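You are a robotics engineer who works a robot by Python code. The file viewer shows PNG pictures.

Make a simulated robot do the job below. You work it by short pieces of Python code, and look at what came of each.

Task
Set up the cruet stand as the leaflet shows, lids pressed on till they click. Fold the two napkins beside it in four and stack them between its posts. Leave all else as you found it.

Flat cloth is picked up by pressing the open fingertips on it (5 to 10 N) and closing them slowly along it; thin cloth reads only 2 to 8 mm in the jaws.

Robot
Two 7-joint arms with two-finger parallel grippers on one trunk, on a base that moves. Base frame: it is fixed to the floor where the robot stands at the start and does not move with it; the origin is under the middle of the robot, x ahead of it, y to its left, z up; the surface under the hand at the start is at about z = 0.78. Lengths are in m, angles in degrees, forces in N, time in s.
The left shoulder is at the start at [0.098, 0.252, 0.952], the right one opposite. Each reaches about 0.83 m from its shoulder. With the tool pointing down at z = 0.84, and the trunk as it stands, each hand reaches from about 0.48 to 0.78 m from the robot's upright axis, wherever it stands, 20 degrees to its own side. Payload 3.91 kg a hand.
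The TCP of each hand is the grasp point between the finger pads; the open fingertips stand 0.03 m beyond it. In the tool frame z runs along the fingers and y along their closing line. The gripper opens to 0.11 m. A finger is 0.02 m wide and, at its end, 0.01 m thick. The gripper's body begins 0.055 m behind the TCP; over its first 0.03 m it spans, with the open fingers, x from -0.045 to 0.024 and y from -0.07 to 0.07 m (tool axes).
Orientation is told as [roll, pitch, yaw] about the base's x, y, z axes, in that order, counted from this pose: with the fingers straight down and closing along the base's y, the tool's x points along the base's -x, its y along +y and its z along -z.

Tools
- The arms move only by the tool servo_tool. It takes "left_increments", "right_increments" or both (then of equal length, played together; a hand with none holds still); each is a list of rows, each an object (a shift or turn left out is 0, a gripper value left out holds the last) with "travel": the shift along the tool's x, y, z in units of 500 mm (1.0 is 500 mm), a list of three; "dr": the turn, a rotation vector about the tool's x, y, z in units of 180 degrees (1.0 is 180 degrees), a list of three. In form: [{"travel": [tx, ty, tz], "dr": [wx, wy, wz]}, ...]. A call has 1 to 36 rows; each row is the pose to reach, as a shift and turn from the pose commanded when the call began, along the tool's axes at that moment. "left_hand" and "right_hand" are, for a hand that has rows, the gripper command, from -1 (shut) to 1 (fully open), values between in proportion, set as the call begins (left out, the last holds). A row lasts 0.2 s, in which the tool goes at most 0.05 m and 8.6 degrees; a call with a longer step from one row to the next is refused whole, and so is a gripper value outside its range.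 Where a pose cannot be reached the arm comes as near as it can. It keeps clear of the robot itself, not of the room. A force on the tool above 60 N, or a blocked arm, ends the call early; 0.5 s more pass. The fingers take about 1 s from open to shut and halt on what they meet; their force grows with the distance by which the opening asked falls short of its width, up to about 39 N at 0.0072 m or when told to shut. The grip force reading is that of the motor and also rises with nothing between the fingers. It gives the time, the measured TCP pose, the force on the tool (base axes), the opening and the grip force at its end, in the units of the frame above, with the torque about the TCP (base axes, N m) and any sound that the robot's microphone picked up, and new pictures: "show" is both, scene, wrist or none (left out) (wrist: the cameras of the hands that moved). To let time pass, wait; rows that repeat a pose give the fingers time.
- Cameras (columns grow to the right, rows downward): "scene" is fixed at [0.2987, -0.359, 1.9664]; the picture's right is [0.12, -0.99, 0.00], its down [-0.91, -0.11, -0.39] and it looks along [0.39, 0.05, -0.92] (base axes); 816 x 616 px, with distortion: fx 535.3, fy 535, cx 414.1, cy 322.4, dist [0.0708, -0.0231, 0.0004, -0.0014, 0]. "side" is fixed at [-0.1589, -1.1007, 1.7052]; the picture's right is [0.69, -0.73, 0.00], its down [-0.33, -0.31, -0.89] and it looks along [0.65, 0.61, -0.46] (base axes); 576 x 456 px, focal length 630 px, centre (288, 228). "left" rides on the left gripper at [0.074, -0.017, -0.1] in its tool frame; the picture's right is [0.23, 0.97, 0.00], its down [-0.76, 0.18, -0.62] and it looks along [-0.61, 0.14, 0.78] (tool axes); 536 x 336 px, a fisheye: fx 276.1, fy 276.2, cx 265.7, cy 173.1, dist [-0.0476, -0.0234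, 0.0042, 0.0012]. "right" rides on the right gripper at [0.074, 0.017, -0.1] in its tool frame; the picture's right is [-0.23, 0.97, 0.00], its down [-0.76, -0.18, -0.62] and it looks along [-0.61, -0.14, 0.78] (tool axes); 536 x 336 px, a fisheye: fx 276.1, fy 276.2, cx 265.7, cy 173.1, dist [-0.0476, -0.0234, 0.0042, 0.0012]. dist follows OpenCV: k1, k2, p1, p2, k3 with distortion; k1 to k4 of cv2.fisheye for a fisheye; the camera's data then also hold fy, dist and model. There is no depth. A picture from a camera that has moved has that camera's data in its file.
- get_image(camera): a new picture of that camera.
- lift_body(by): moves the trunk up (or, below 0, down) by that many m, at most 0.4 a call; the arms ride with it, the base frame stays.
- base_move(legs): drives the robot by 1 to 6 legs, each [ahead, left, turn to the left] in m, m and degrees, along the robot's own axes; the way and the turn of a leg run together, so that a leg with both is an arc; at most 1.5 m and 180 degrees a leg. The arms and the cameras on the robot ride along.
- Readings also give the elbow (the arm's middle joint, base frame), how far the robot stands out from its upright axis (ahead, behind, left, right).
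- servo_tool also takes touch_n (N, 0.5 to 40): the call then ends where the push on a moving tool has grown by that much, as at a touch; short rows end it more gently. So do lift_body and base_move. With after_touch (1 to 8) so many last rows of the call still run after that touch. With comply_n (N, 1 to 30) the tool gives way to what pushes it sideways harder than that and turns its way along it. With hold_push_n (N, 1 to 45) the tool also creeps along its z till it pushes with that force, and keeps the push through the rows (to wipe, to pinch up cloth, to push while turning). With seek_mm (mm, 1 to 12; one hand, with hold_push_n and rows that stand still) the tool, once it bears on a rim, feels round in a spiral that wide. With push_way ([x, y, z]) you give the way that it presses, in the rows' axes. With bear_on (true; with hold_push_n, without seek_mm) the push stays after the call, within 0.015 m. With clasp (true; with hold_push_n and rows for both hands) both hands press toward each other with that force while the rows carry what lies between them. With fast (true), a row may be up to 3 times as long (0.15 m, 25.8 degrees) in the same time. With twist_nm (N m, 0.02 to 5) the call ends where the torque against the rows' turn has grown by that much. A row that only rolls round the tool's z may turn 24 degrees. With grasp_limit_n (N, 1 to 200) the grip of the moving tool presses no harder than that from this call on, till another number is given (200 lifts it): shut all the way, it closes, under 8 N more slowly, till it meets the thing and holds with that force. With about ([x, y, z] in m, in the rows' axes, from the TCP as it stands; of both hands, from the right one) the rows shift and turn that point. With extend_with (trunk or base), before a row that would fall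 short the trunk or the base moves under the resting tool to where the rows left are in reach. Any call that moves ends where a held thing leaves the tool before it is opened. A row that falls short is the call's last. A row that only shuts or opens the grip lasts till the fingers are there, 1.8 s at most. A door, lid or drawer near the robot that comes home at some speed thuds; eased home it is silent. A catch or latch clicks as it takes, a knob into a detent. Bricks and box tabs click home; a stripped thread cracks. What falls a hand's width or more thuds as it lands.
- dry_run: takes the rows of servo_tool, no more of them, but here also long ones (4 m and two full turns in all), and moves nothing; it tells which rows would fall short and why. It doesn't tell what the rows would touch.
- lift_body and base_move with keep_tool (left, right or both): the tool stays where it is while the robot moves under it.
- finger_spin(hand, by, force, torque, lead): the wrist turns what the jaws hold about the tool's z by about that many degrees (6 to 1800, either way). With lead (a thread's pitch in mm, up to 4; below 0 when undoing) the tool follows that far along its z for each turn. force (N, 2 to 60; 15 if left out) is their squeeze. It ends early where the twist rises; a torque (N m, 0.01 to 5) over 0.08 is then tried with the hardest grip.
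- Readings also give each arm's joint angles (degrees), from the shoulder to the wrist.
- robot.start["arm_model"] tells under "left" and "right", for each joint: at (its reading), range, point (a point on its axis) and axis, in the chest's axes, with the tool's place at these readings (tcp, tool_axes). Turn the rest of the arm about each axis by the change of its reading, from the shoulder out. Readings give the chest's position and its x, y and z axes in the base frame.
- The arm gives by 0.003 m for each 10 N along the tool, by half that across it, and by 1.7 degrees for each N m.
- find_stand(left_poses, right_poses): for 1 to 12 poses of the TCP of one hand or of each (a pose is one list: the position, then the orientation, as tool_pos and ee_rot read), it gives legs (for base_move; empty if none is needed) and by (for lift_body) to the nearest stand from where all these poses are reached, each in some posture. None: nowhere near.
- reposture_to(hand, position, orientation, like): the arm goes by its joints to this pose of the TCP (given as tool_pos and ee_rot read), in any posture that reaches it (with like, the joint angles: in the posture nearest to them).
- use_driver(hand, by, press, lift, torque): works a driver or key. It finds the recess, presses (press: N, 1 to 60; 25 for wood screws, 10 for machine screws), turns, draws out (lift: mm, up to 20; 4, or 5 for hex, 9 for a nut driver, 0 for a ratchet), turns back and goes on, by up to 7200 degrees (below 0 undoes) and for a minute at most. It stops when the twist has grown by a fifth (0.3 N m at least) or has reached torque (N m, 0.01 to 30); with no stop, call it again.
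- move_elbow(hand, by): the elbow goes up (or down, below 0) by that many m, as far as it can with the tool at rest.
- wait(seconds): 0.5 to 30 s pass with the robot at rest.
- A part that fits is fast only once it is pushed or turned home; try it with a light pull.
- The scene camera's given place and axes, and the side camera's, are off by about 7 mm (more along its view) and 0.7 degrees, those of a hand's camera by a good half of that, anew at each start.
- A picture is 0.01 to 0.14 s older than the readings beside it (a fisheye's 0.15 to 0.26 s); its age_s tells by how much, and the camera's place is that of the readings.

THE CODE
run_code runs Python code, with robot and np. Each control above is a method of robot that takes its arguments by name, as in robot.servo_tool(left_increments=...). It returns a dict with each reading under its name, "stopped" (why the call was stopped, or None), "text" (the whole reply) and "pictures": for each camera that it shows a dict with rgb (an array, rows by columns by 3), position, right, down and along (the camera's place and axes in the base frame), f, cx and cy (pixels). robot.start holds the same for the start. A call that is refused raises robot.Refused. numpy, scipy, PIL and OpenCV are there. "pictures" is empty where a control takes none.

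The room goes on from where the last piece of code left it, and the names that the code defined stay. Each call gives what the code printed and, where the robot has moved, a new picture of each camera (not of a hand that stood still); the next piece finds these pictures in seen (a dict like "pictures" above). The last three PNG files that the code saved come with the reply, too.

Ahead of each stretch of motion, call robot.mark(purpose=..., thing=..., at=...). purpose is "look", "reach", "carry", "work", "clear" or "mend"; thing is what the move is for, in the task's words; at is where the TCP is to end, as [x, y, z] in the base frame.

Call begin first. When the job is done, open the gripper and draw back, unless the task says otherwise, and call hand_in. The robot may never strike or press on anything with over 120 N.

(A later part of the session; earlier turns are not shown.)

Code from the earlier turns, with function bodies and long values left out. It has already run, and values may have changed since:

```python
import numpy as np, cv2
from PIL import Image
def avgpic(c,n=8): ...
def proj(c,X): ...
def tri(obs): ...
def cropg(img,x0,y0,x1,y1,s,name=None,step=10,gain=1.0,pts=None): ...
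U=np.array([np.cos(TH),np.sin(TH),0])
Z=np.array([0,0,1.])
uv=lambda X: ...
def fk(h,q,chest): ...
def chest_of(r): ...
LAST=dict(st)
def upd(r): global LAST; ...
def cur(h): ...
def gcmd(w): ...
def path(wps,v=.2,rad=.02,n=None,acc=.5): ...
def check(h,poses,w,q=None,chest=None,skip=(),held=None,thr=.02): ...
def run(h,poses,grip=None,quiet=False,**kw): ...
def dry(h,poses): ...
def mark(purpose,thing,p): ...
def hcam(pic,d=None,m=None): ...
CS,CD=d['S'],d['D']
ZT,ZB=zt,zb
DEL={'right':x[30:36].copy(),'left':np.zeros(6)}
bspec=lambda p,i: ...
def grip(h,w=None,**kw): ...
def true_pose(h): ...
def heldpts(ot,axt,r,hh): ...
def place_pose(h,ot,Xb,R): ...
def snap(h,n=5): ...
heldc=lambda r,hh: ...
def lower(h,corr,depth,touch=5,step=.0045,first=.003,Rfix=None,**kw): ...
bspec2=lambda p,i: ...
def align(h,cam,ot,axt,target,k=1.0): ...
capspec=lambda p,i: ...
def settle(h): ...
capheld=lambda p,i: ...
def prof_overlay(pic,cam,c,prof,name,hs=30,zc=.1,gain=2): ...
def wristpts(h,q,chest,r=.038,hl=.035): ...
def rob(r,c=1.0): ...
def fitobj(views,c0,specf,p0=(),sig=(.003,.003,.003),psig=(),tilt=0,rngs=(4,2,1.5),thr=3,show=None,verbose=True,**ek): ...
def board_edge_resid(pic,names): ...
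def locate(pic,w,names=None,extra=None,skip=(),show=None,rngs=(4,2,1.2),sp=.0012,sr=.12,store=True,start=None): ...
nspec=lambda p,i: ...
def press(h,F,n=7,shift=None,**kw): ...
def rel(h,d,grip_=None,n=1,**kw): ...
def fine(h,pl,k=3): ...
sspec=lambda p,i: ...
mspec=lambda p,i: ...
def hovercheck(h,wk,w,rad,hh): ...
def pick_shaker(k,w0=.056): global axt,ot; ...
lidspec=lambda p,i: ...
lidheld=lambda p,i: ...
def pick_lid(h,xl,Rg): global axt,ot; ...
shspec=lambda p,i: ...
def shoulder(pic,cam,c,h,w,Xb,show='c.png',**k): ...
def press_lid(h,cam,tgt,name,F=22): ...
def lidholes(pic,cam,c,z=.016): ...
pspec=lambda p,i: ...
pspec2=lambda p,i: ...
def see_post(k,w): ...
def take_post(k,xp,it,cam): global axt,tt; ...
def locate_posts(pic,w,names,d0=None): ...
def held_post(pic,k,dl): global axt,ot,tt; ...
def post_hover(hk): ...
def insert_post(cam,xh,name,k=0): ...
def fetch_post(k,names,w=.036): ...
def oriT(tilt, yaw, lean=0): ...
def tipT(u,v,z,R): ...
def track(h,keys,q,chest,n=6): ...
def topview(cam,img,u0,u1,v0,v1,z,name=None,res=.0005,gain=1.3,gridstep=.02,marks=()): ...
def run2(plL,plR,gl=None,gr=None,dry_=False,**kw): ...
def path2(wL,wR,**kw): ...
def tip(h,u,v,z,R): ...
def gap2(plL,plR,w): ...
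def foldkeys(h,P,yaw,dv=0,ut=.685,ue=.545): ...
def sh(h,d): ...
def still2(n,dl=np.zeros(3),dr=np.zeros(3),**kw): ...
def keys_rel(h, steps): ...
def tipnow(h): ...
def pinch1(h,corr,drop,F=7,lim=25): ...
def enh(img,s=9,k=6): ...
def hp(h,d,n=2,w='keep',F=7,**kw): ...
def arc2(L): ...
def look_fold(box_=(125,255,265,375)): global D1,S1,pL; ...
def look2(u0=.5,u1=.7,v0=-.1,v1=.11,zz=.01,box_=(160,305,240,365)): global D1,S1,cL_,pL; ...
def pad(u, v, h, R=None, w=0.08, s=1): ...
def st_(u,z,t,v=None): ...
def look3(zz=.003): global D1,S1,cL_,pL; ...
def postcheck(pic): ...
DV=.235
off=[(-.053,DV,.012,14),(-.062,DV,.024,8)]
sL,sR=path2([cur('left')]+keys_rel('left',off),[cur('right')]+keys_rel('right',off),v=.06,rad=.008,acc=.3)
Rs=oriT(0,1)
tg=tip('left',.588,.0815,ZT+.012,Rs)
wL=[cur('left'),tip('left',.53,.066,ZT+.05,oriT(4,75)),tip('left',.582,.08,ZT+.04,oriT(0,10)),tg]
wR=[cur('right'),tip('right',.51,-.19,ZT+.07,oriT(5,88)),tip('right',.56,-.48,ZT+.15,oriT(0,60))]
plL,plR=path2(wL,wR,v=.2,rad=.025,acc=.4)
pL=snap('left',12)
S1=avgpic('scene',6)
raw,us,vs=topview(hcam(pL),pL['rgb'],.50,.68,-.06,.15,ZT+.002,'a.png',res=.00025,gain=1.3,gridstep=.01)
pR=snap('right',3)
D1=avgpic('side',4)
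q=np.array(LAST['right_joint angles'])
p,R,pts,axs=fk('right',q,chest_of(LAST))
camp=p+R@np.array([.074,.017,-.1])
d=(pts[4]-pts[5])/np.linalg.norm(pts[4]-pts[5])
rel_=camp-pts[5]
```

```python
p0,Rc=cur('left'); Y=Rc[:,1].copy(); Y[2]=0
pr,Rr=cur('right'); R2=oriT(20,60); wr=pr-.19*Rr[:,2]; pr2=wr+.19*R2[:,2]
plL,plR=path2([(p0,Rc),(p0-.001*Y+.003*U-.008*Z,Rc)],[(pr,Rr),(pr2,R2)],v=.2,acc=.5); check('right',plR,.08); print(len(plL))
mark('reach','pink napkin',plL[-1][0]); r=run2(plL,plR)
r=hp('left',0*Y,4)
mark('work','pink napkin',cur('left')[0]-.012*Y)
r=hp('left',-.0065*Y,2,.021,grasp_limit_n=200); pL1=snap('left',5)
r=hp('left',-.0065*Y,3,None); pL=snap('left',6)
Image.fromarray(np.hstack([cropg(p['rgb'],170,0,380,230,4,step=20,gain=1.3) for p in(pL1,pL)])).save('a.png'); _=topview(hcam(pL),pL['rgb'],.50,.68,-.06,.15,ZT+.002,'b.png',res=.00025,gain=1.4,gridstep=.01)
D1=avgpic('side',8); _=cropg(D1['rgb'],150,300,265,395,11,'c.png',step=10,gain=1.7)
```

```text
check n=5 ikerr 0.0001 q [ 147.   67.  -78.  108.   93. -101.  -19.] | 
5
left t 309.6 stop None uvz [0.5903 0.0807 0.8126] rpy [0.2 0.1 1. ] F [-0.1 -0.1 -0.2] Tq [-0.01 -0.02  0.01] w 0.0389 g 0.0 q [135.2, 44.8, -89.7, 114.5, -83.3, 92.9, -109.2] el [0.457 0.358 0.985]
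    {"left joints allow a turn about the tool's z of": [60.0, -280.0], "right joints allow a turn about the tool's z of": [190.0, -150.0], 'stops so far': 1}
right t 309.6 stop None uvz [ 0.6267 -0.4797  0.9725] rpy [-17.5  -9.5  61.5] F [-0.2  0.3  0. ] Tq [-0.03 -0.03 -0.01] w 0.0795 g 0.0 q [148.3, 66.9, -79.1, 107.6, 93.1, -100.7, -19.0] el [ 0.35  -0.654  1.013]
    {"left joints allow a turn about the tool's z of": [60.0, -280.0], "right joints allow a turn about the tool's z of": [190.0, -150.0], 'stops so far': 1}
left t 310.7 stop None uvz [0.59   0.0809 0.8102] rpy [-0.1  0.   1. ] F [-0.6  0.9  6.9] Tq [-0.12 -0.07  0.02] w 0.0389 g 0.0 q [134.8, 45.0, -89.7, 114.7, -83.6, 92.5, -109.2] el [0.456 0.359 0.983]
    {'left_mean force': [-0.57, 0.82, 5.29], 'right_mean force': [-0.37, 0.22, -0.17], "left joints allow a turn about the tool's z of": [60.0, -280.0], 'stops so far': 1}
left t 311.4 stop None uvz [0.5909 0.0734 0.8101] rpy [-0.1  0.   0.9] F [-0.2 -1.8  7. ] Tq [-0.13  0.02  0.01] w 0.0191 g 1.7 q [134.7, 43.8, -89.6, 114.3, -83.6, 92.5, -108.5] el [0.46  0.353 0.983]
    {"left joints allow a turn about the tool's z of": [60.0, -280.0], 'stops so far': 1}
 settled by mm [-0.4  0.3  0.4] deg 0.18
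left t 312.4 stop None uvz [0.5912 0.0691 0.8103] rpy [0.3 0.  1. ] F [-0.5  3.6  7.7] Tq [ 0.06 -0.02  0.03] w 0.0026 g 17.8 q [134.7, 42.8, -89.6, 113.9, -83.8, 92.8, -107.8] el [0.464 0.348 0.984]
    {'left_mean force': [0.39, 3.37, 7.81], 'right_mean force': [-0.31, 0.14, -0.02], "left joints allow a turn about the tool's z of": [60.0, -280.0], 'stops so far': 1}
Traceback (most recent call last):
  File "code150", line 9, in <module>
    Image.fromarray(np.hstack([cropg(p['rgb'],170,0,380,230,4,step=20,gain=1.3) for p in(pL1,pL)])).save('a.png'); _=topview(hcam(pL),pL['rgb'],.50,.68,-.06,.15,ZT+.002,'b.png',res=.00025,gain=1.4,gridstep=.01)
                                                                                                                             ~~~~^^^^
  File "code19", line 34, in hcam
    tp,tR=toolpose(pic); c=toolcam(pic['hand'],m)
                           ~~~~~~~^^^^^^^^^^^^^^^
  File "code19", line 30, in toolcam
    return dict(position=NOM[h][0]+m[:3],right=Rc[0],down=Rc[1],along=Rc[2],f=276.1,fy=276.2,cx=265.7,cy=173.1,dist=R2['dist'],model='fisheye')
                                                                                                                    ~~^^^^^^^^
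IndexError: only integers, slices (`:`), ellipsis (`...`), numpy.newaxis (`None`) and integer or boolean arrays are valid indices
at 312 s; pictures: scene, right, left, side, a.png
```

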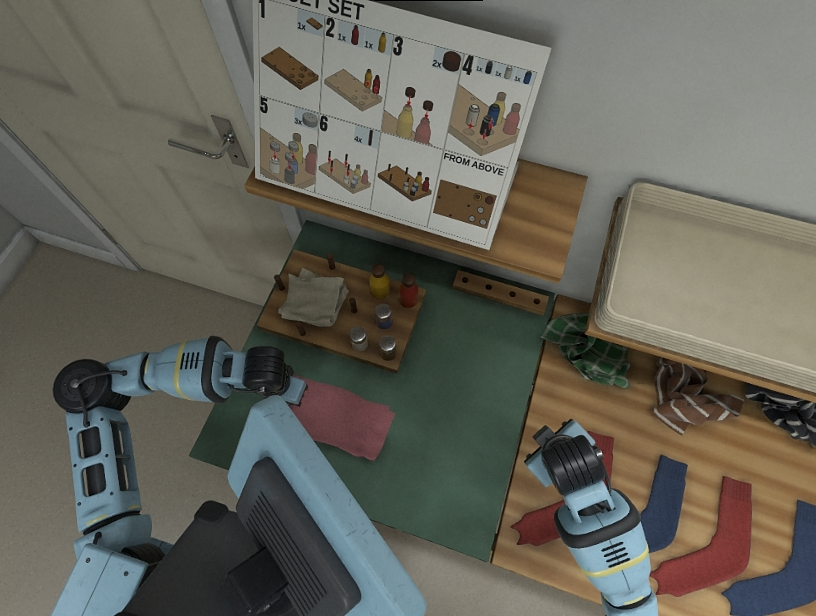

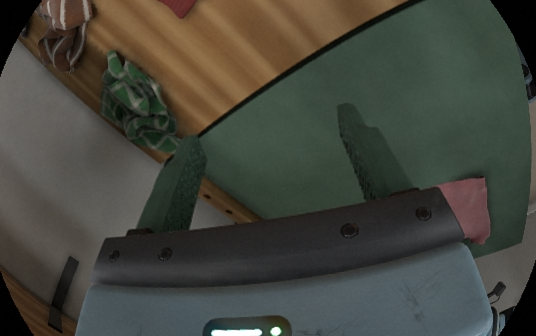

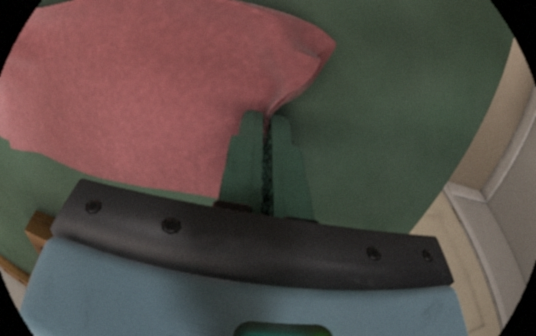

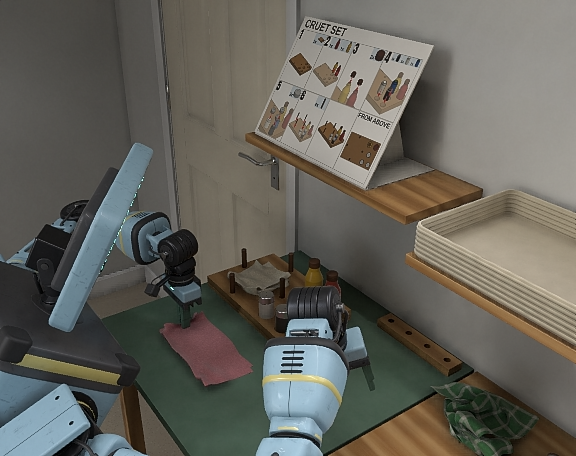

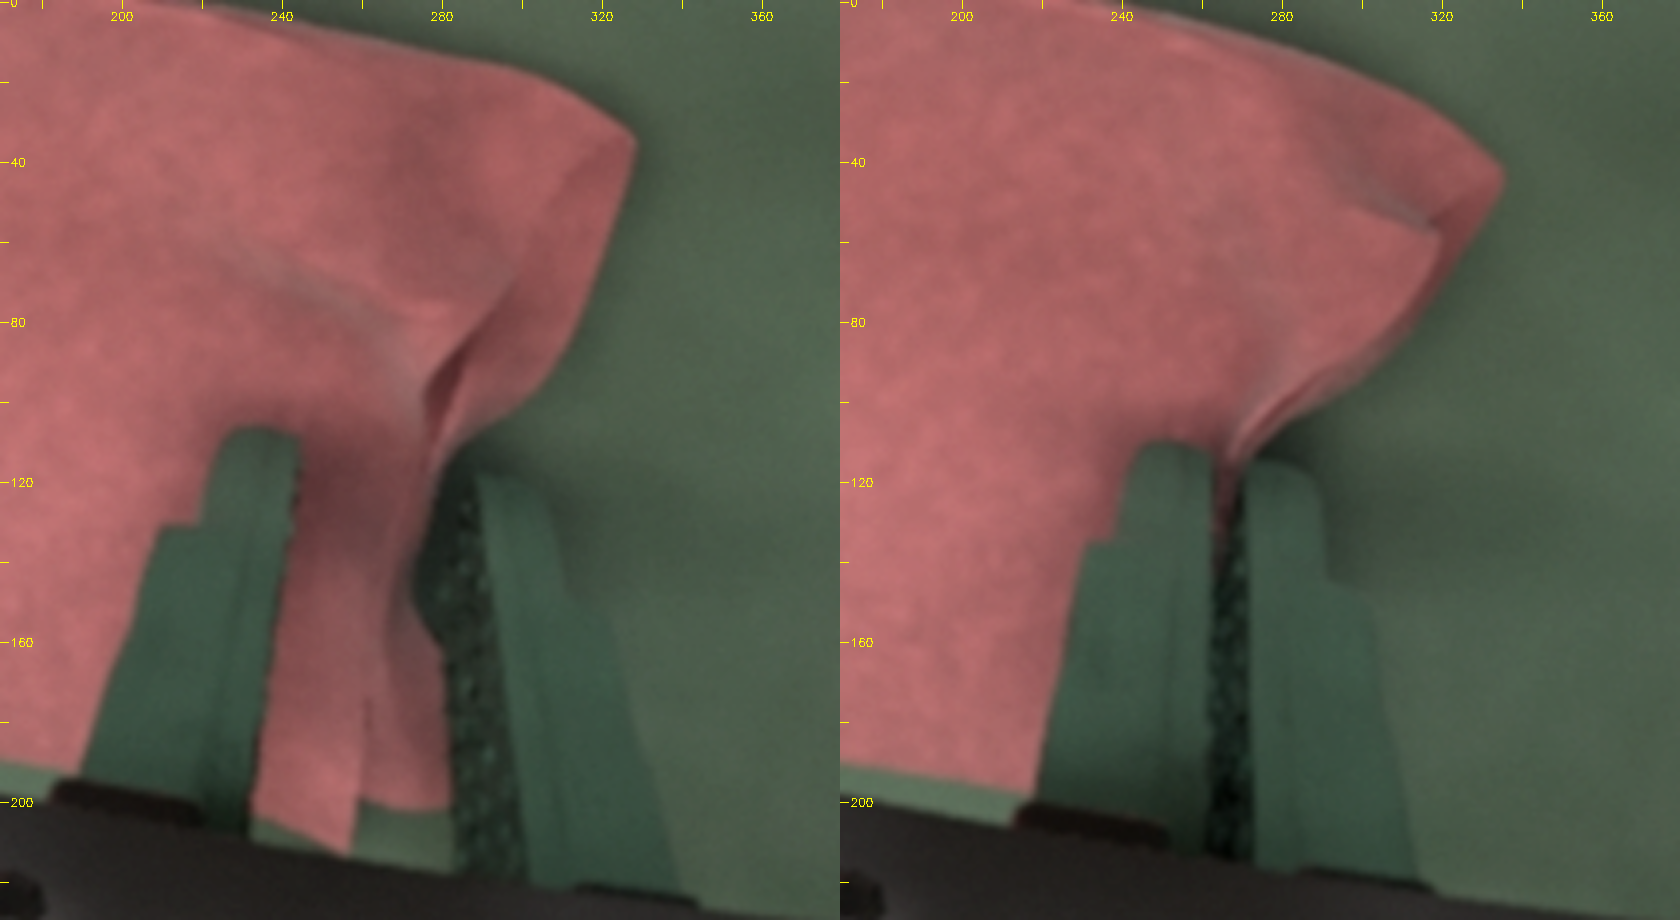

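```python
R2={'dist':pL['dist'].copy()}
pL=snap('left',6); _=topview(hcam(pL),pL['rgb'],.50,.68,-.06,.15,ZT+.002,'b.png',res=.00025,gain=1.4,gridstep=.01)
S1=avgpic('scene',6); _=topview(CS,S1['rgb'],.48,.72,-.22,.14,ZT+.002,'a.png',res=.0003,gain=1.6,gridstep=.01)
D1=avgpic('side',8); _=cropg(D1['rgb'],150,300,265,395,11,'c.png',step=10,gain=1.7)
def arc3(L,ve=-.130):
    return [cur('left'),tip('left',.591,.058,ZT+.035,oriT(0,1,-3)),tip('left',.590,.02,ZT+.078,oriT(0,.6,-2)),tip('left',.589,-.035,ZT+.098,oriT(0,0,3)),tip('left',.588,-.09,ZT+.075,oriT(0,-.6,L*.6)),tip('left',.587,ve,ZT+.02,oriT(0,-1,L))]
for L in (16,22):
    w_=arc3(L); pl=path(w_,v=.09,rad=.02,acc=.2); check('left',pl,.004); dry('left',pl)
```

```text
check n=19 ikerr 0.0000 q [141.  -1. -95.  85. -79. 102. -97.] | fing-table 0.005@0
every row is in reach
 check n=19 ikerr 0.0000 q [141.  -5. -97.  80. -78. 106. -98.] | fing-table 0.005@0
every row is in reach
at 312 s; pictures: scene, side, b.png, a.png, c.png
```

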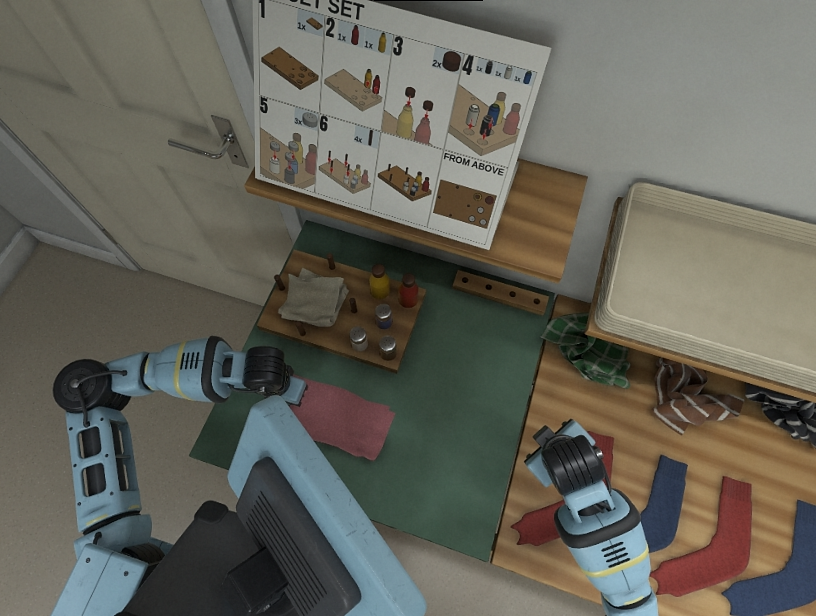

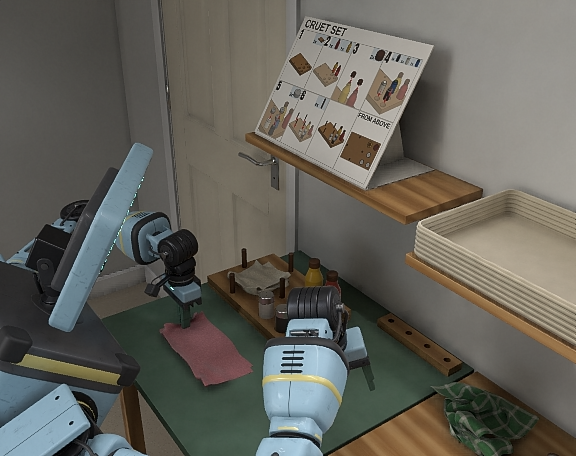

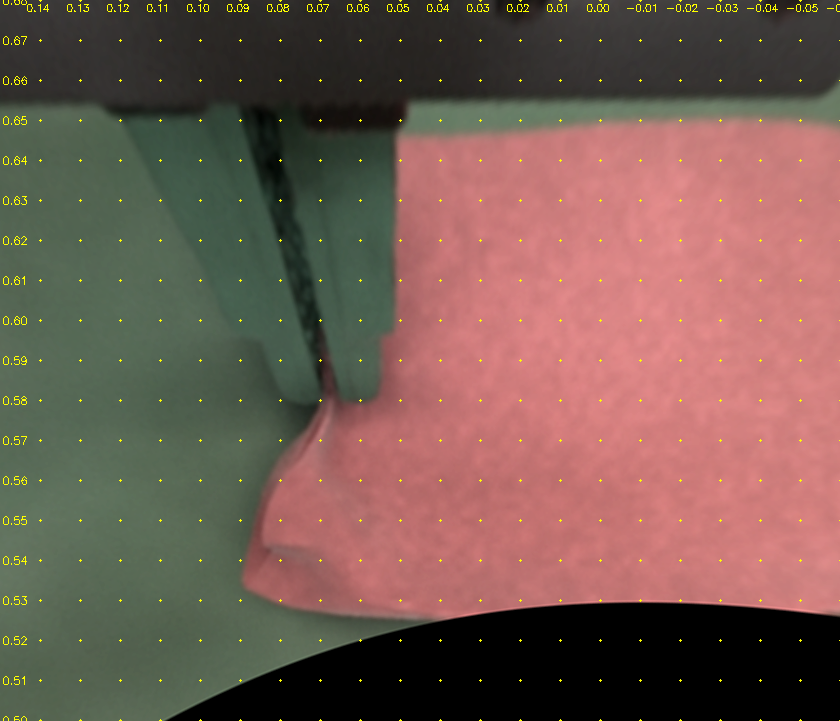

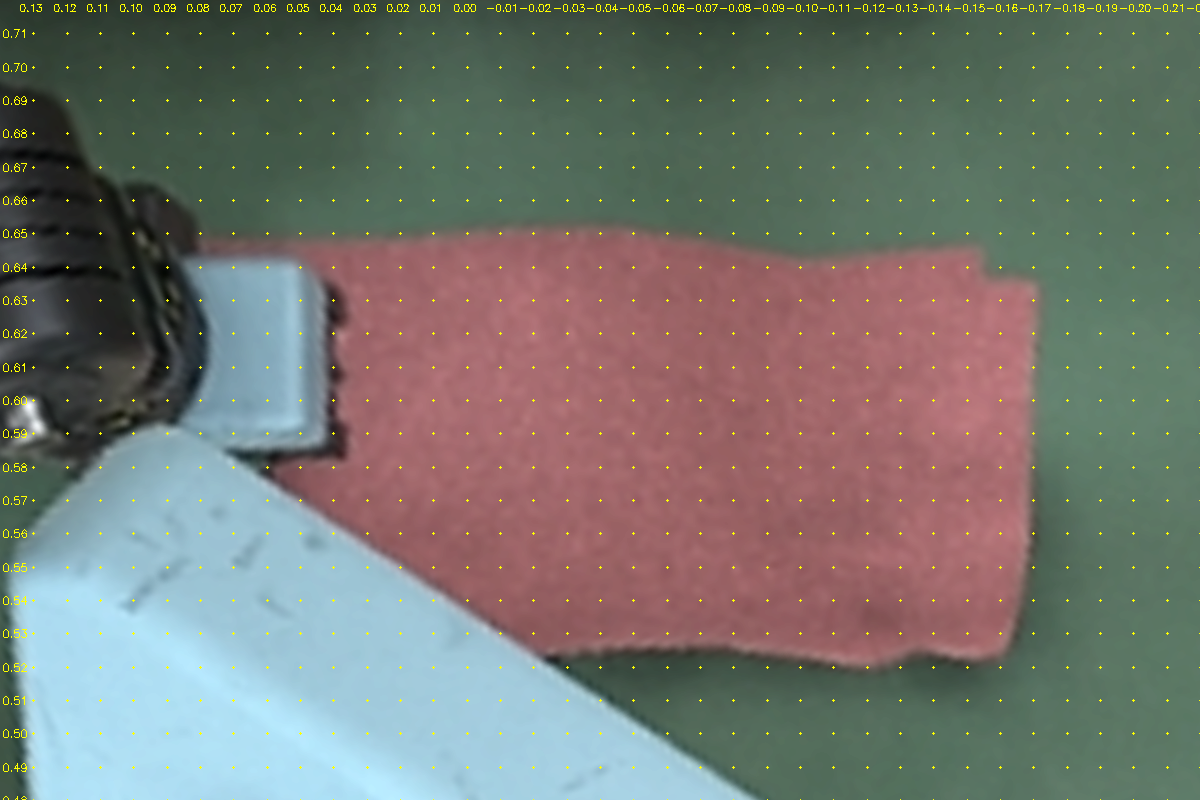

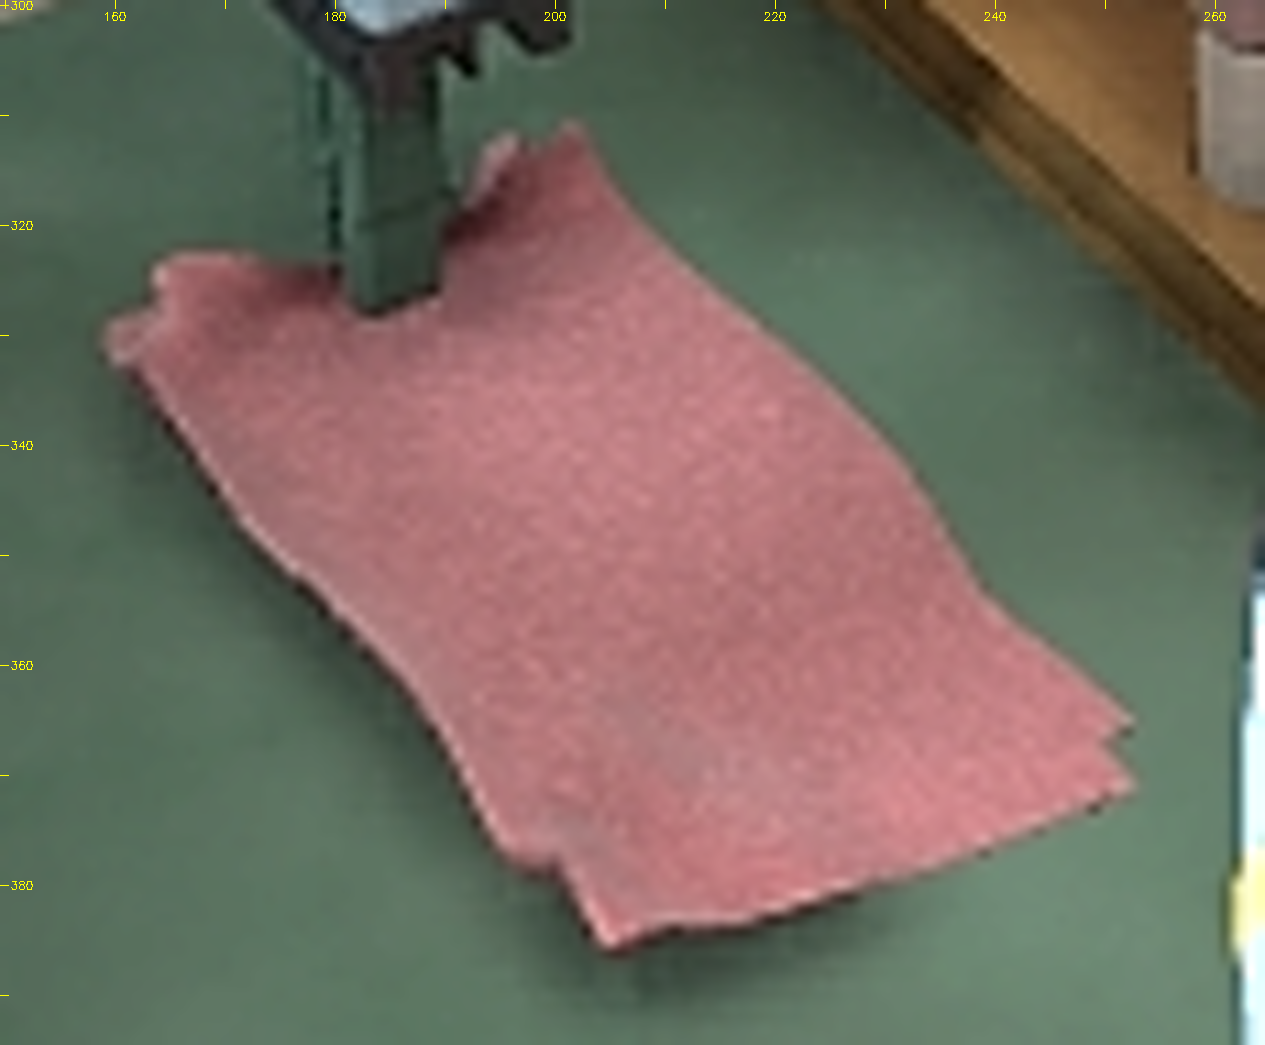

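```python
w_=arc3(22,-.134); mid=tip('left',.589,-.05,ZT+.098,oriT(0,0,6))
pl=path(w_[:4]+[mid],v=.09,rad=.02,acc=.2)
mark('work','pink napkin',w_[-1][0]); r=run('left',pl)
pL=settle('left'); cropg(pL['rgb'],0,0,440,230,3,'a.png',step=20,gain=1.3)
D1=avgpic('side',6); cropg(D1['rgb'],150,280,275,400,9,'b.png',step=20,gain=1.6); _=topview(hcam(pL),pL['rgb'],.50,.70,-.2,.02,ZT+.002,'c.png',res=.00025,gain=1.4,gridstep=.01)
```

```text
left t 315.1 stop None uvz [ 0.5887 -0.0545  0.9039] rpy [ 5.8  0.3 -0.1] F [ 0.1 -0.4  0.2] Tq [0.02 0.01 0.03] w 0.0026 g 17.9 q [144.7, 18.5, -86.1, 97.9, -73.8, 102.5, -99.4] el [0.513 0.222 1.049]
    {"left joints allow a turn about the tool's z of": [70.0, -280.0], 'stops so far': 1}
 settled by mm [-0.   0.2  0.3] deg 0.16
at 316 s; pictures: scene, left, side, a.png, b.png, c.png
```

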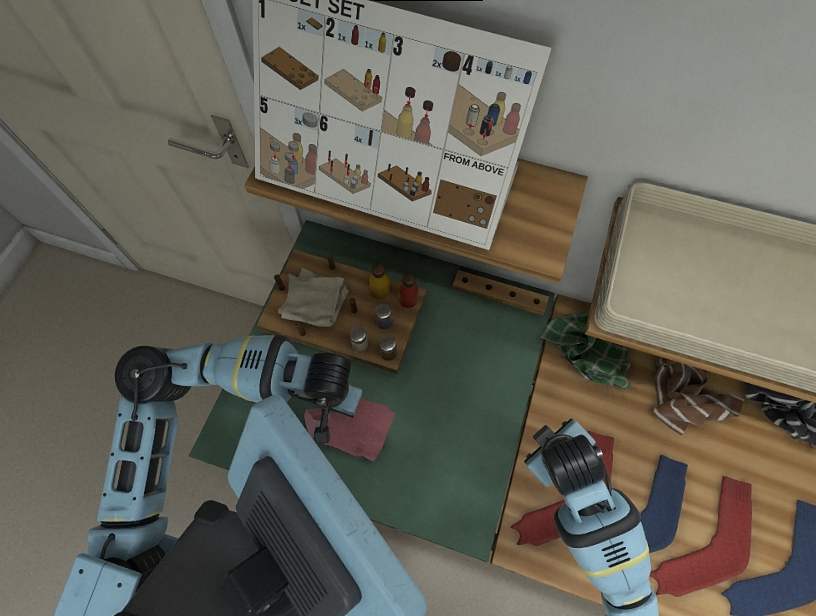

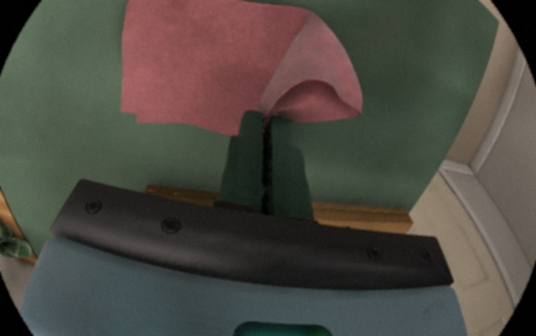

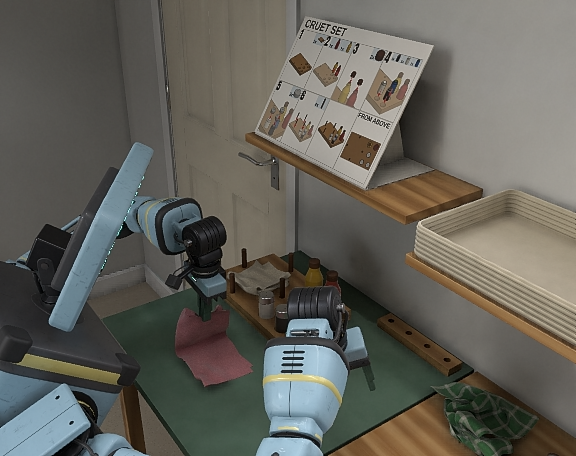

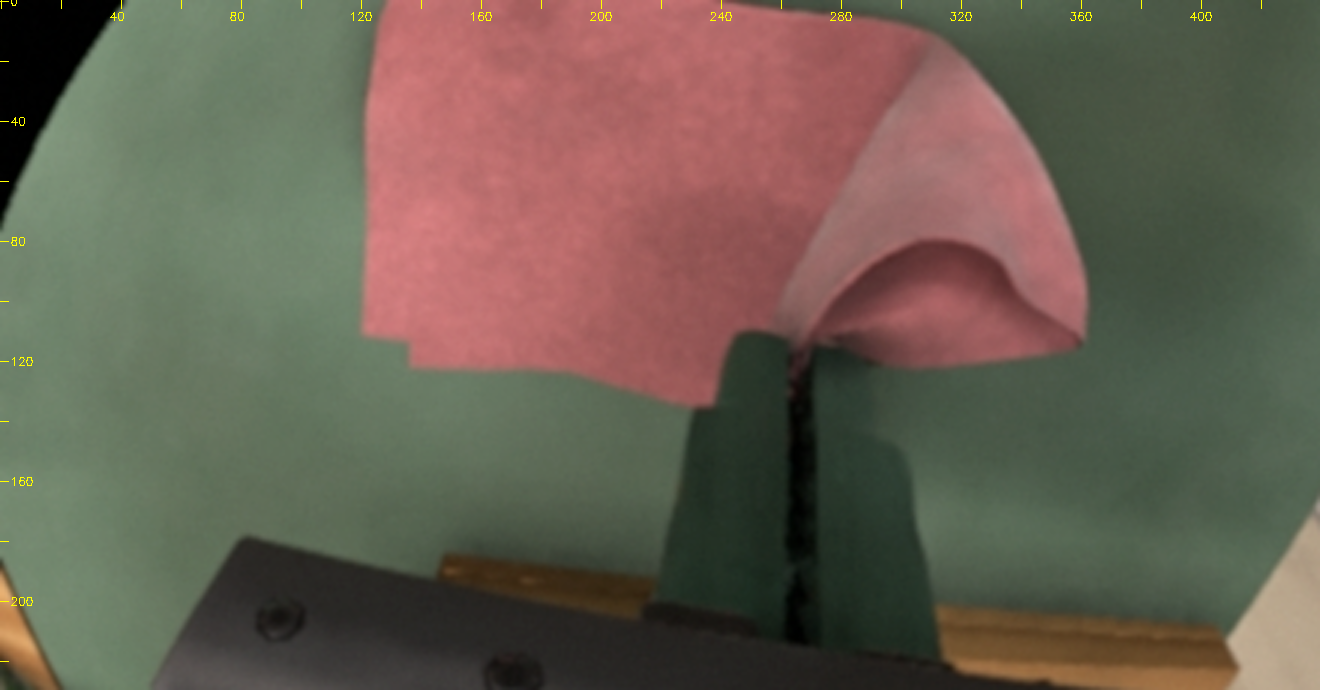

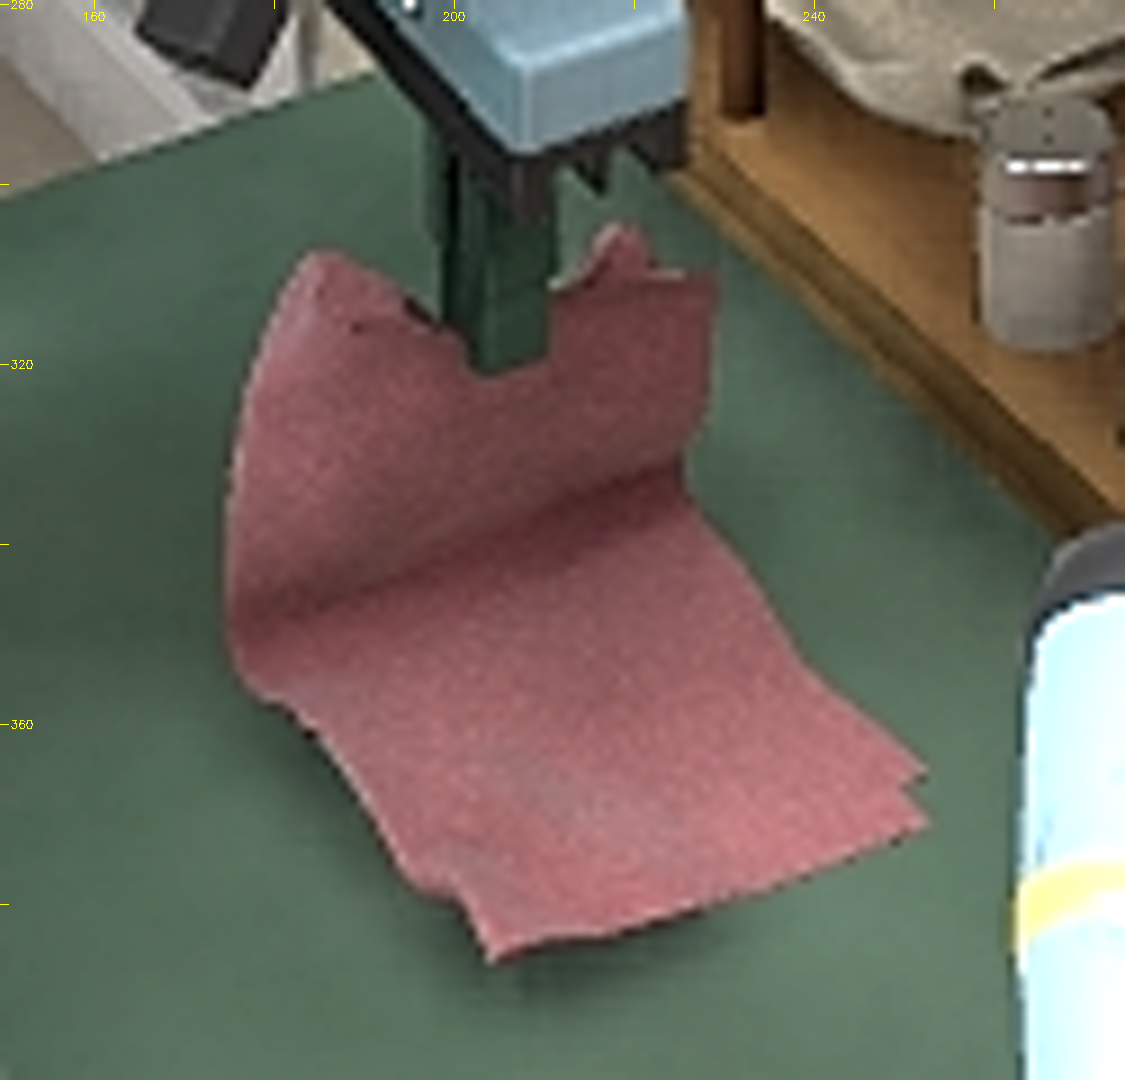

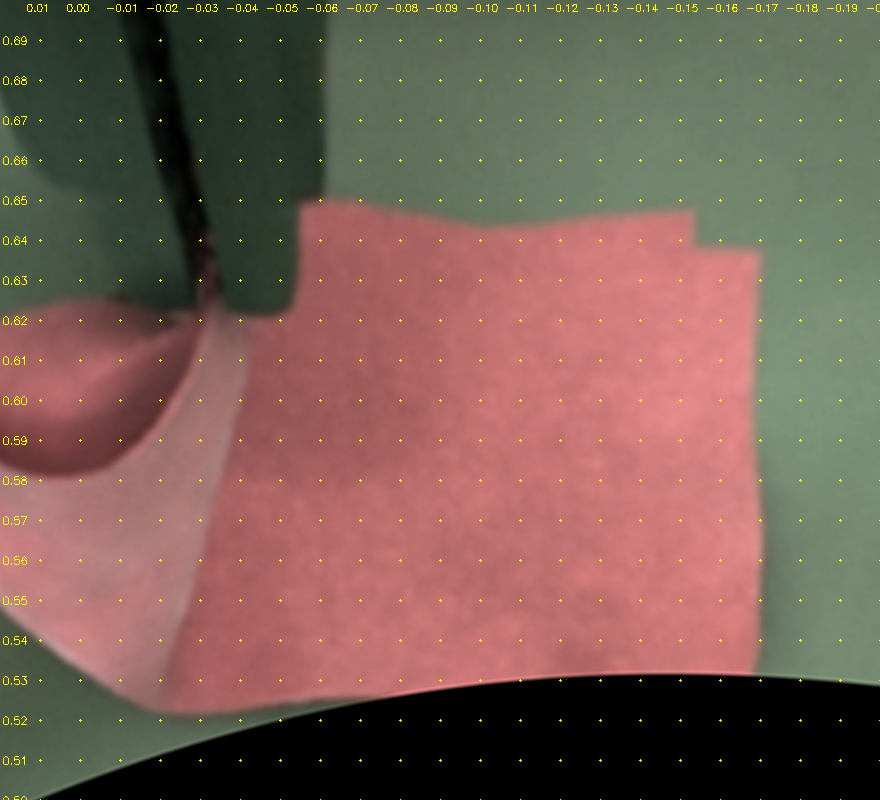

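```python
cL_=hcam(pL); t_=tipnow('left'); print(t_-[0,0,ZT]); S1=avgpic('scene',8)
for nm,obs in (('corner',[(cL_,(361,113)),(CD,(185.5,308))]),('crease foot',[(cL_,(310,10)),(CD,(175.5,350))])):
    X,e=tri(obs); print(nm,(uv(X)-[0,0,ZT]).round(3),e,proj(CS,X))
_=cropg(S1['rgb'],290,385,400,470,11,'a.png',step=10,gain=1.8); _=cropg(pL['rgb'],230,0,390,150,7,'b.png',step=10,gain=1.4)
```

```text
[ 0.5887 -0.0511  0.0952]
corner [ 0.563 -0.007  0.105] [array([ 0.1, -0.1]), array([0., 0.])] [[305.797 409.432]]
crease foot [ 0.521 -0.024  0.015] [array([ 0.2, -0.2]), array([0.1, 0.1])] [[312.9965 440.2394]]
at 316 s; pictures: a.png, b.png
```

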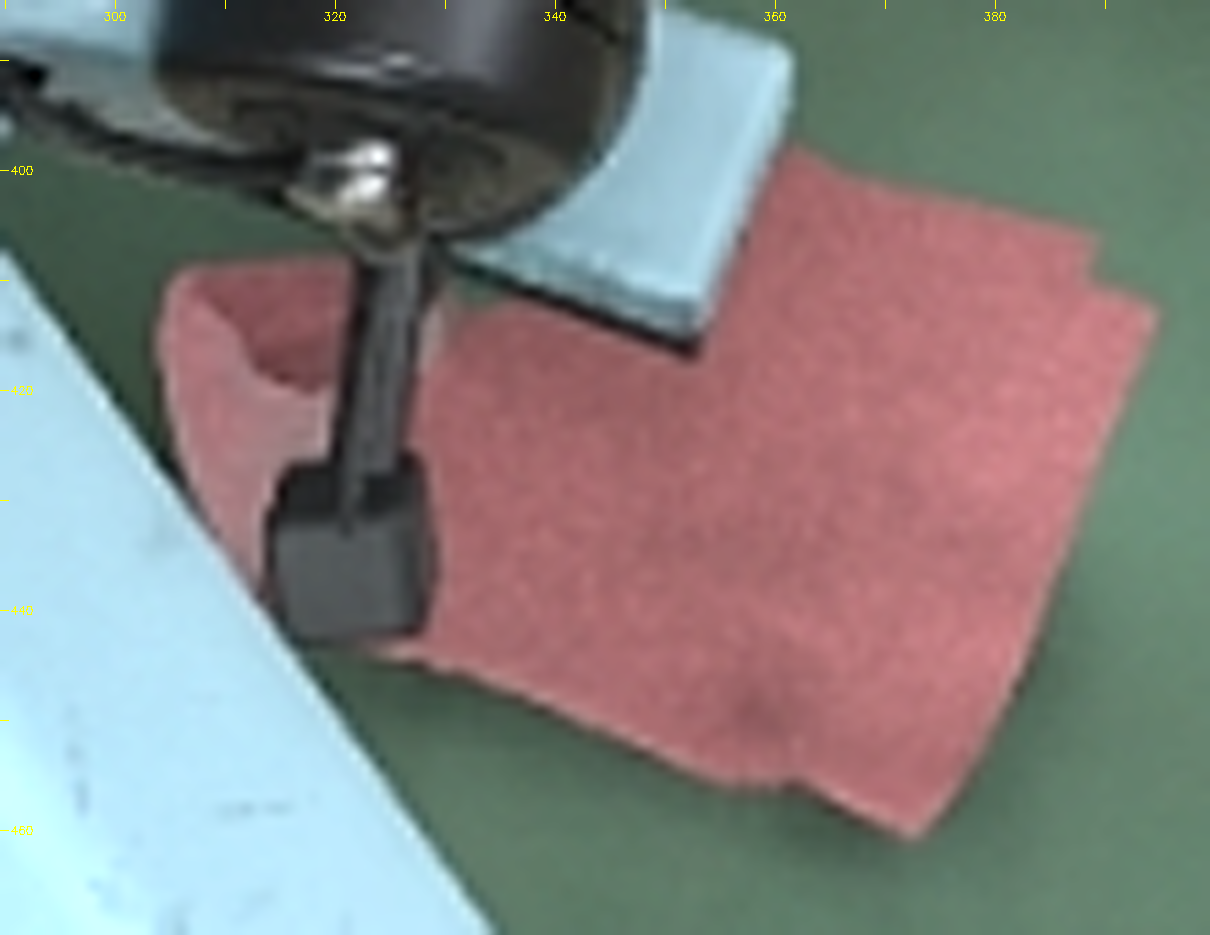

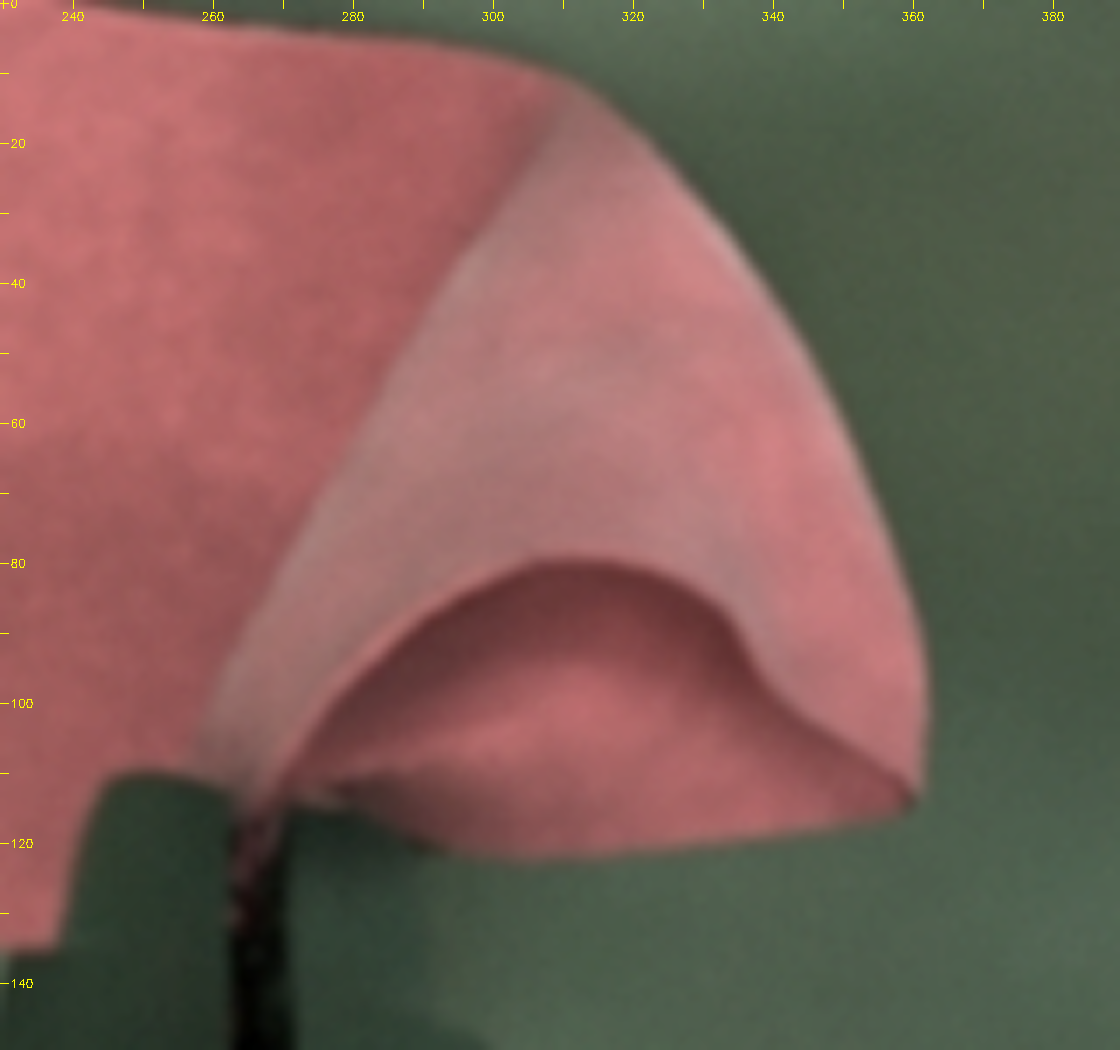

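```python
w2=[cur('left'),tip('left',.587,-.085,ZT+.079,oriT(0,16,13)),tip('left',.585,-.118,ZT+.048,oriT(0,26,20))]
pl=path(w2,v=.1,rad=.02,acc=.25); check('left',pl,.004); dry('left',pl); r=run('left',pl)
pL=settle('left'); cropg(pL['rgb'],100,0,440,230,4,'a.png',step=20,gain=1.4)
D1=avgpic('side',6); _=cropg(D1['rgb'],160,300,275,400,10,'b.png',step=10,gain=1.6)
```

```text
check n=11 ikerr 0.0000 q [145.  -1. -96.  84. -75. 106. -71.] | 
every row is in reach
left t 318.1 stop None uvz [ 0.5842 -0.1281  0.8556] rpy [17.9 -8.7 24.8] F [-0.1 -0.2 -0.4] Tq [ 0.03 -0.01  0.01] w 0.0026 g 18.6 q [148.5, -1.4, -99.6, 84.1, -71.5, 102.3, -71.6] el [0.515 0.107 1.063]
    {"left joints allow a turn about the tool's z of": [100.0, -250.0], 'stops so far': 1}
 settled by mm [ 0.1 -0.3  0.2] deg 0.1
at 319 s; pictures: scene, left, side, a.png, b.png
```

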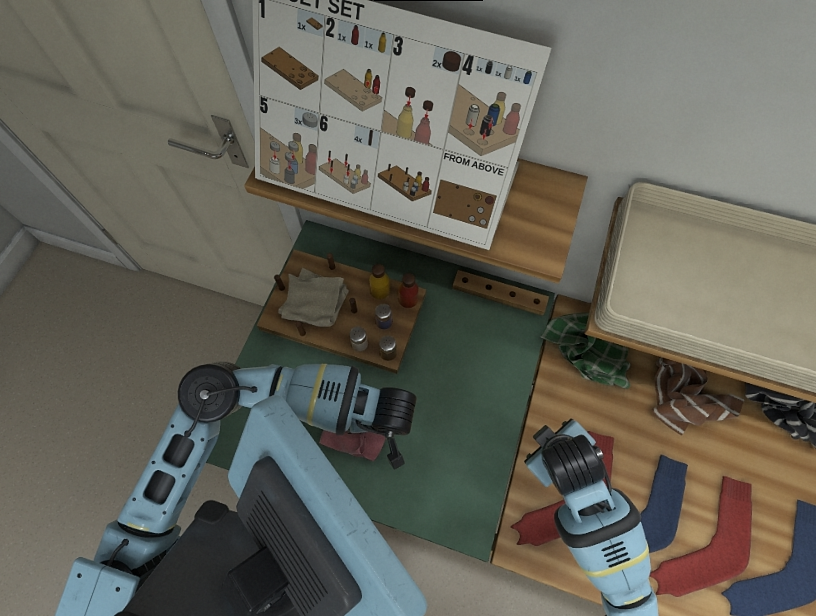

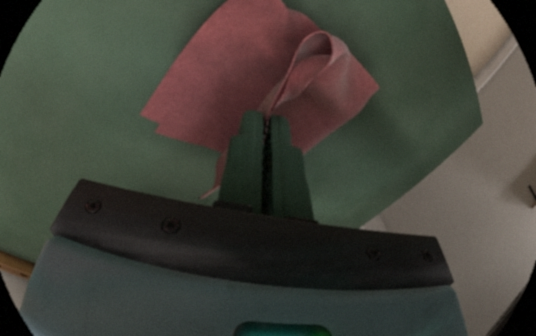

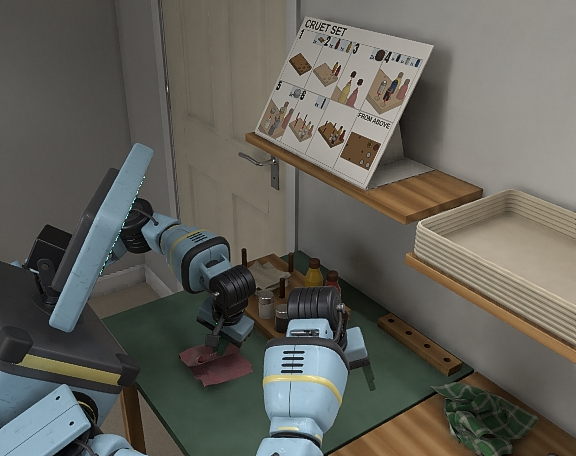

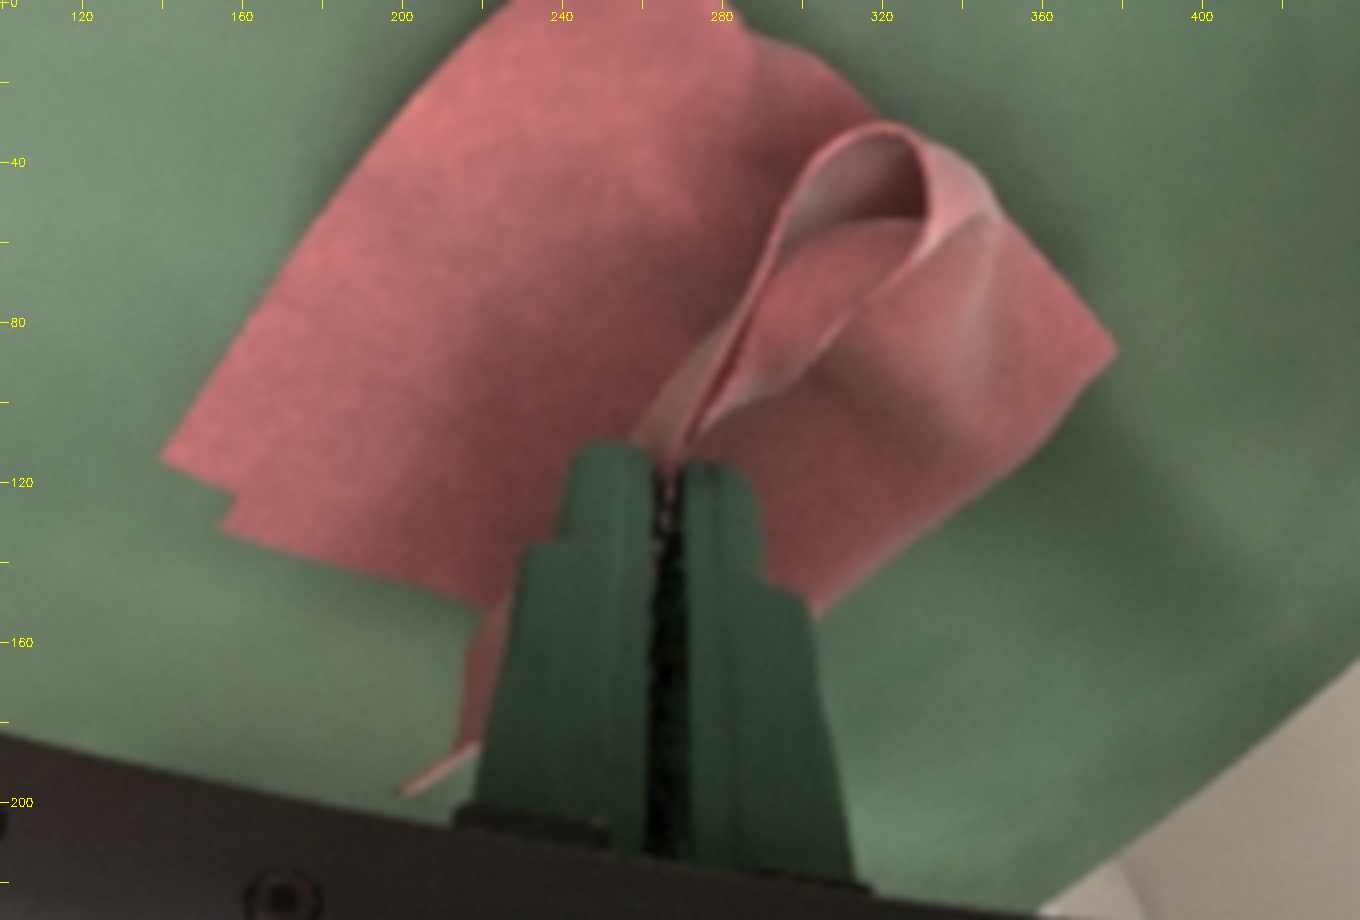

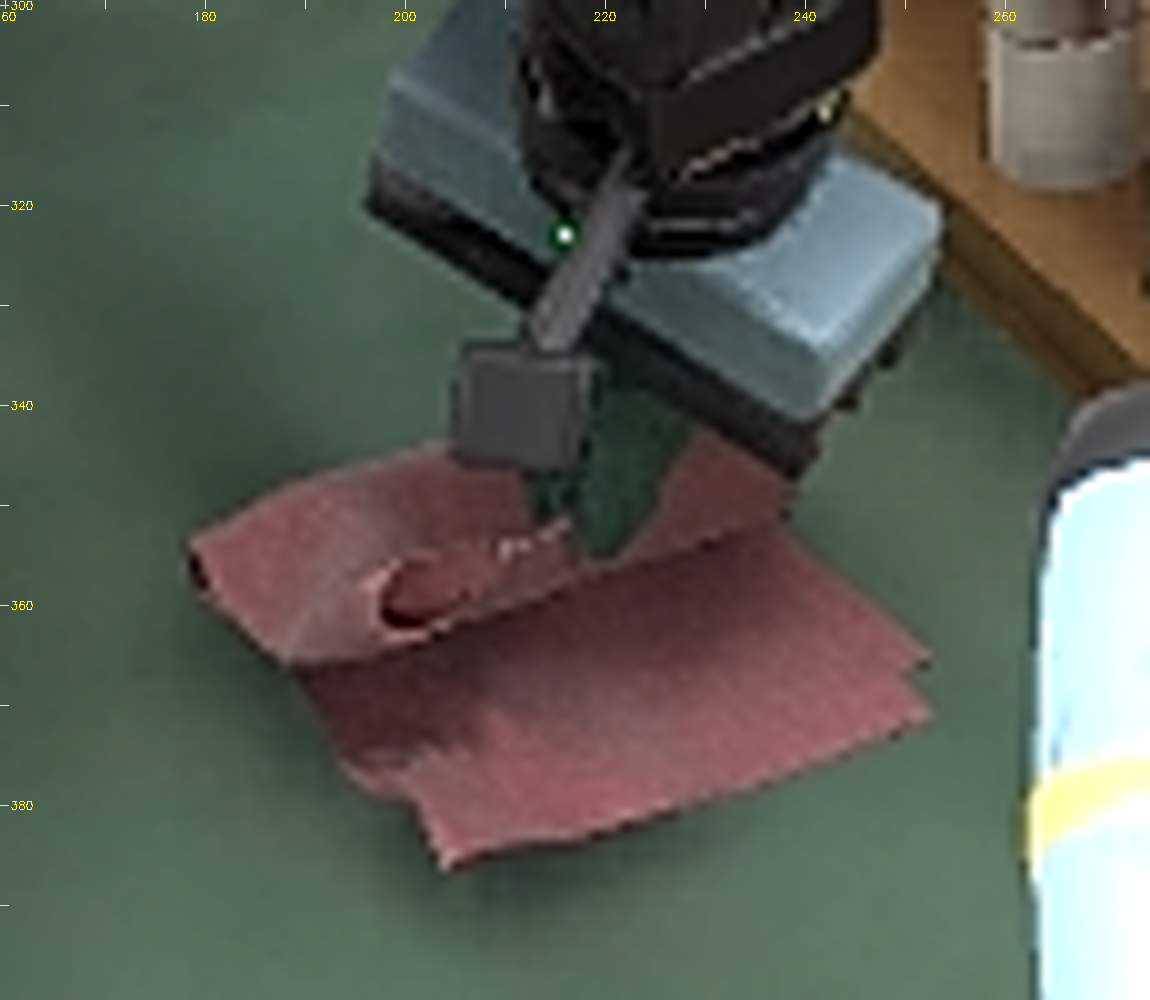

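```python
print(tipnow('left'))
```

```text
[ 0.5845 -0.1182  0.8276]
at 319 s; pictures: none, as the robot has not moved
```

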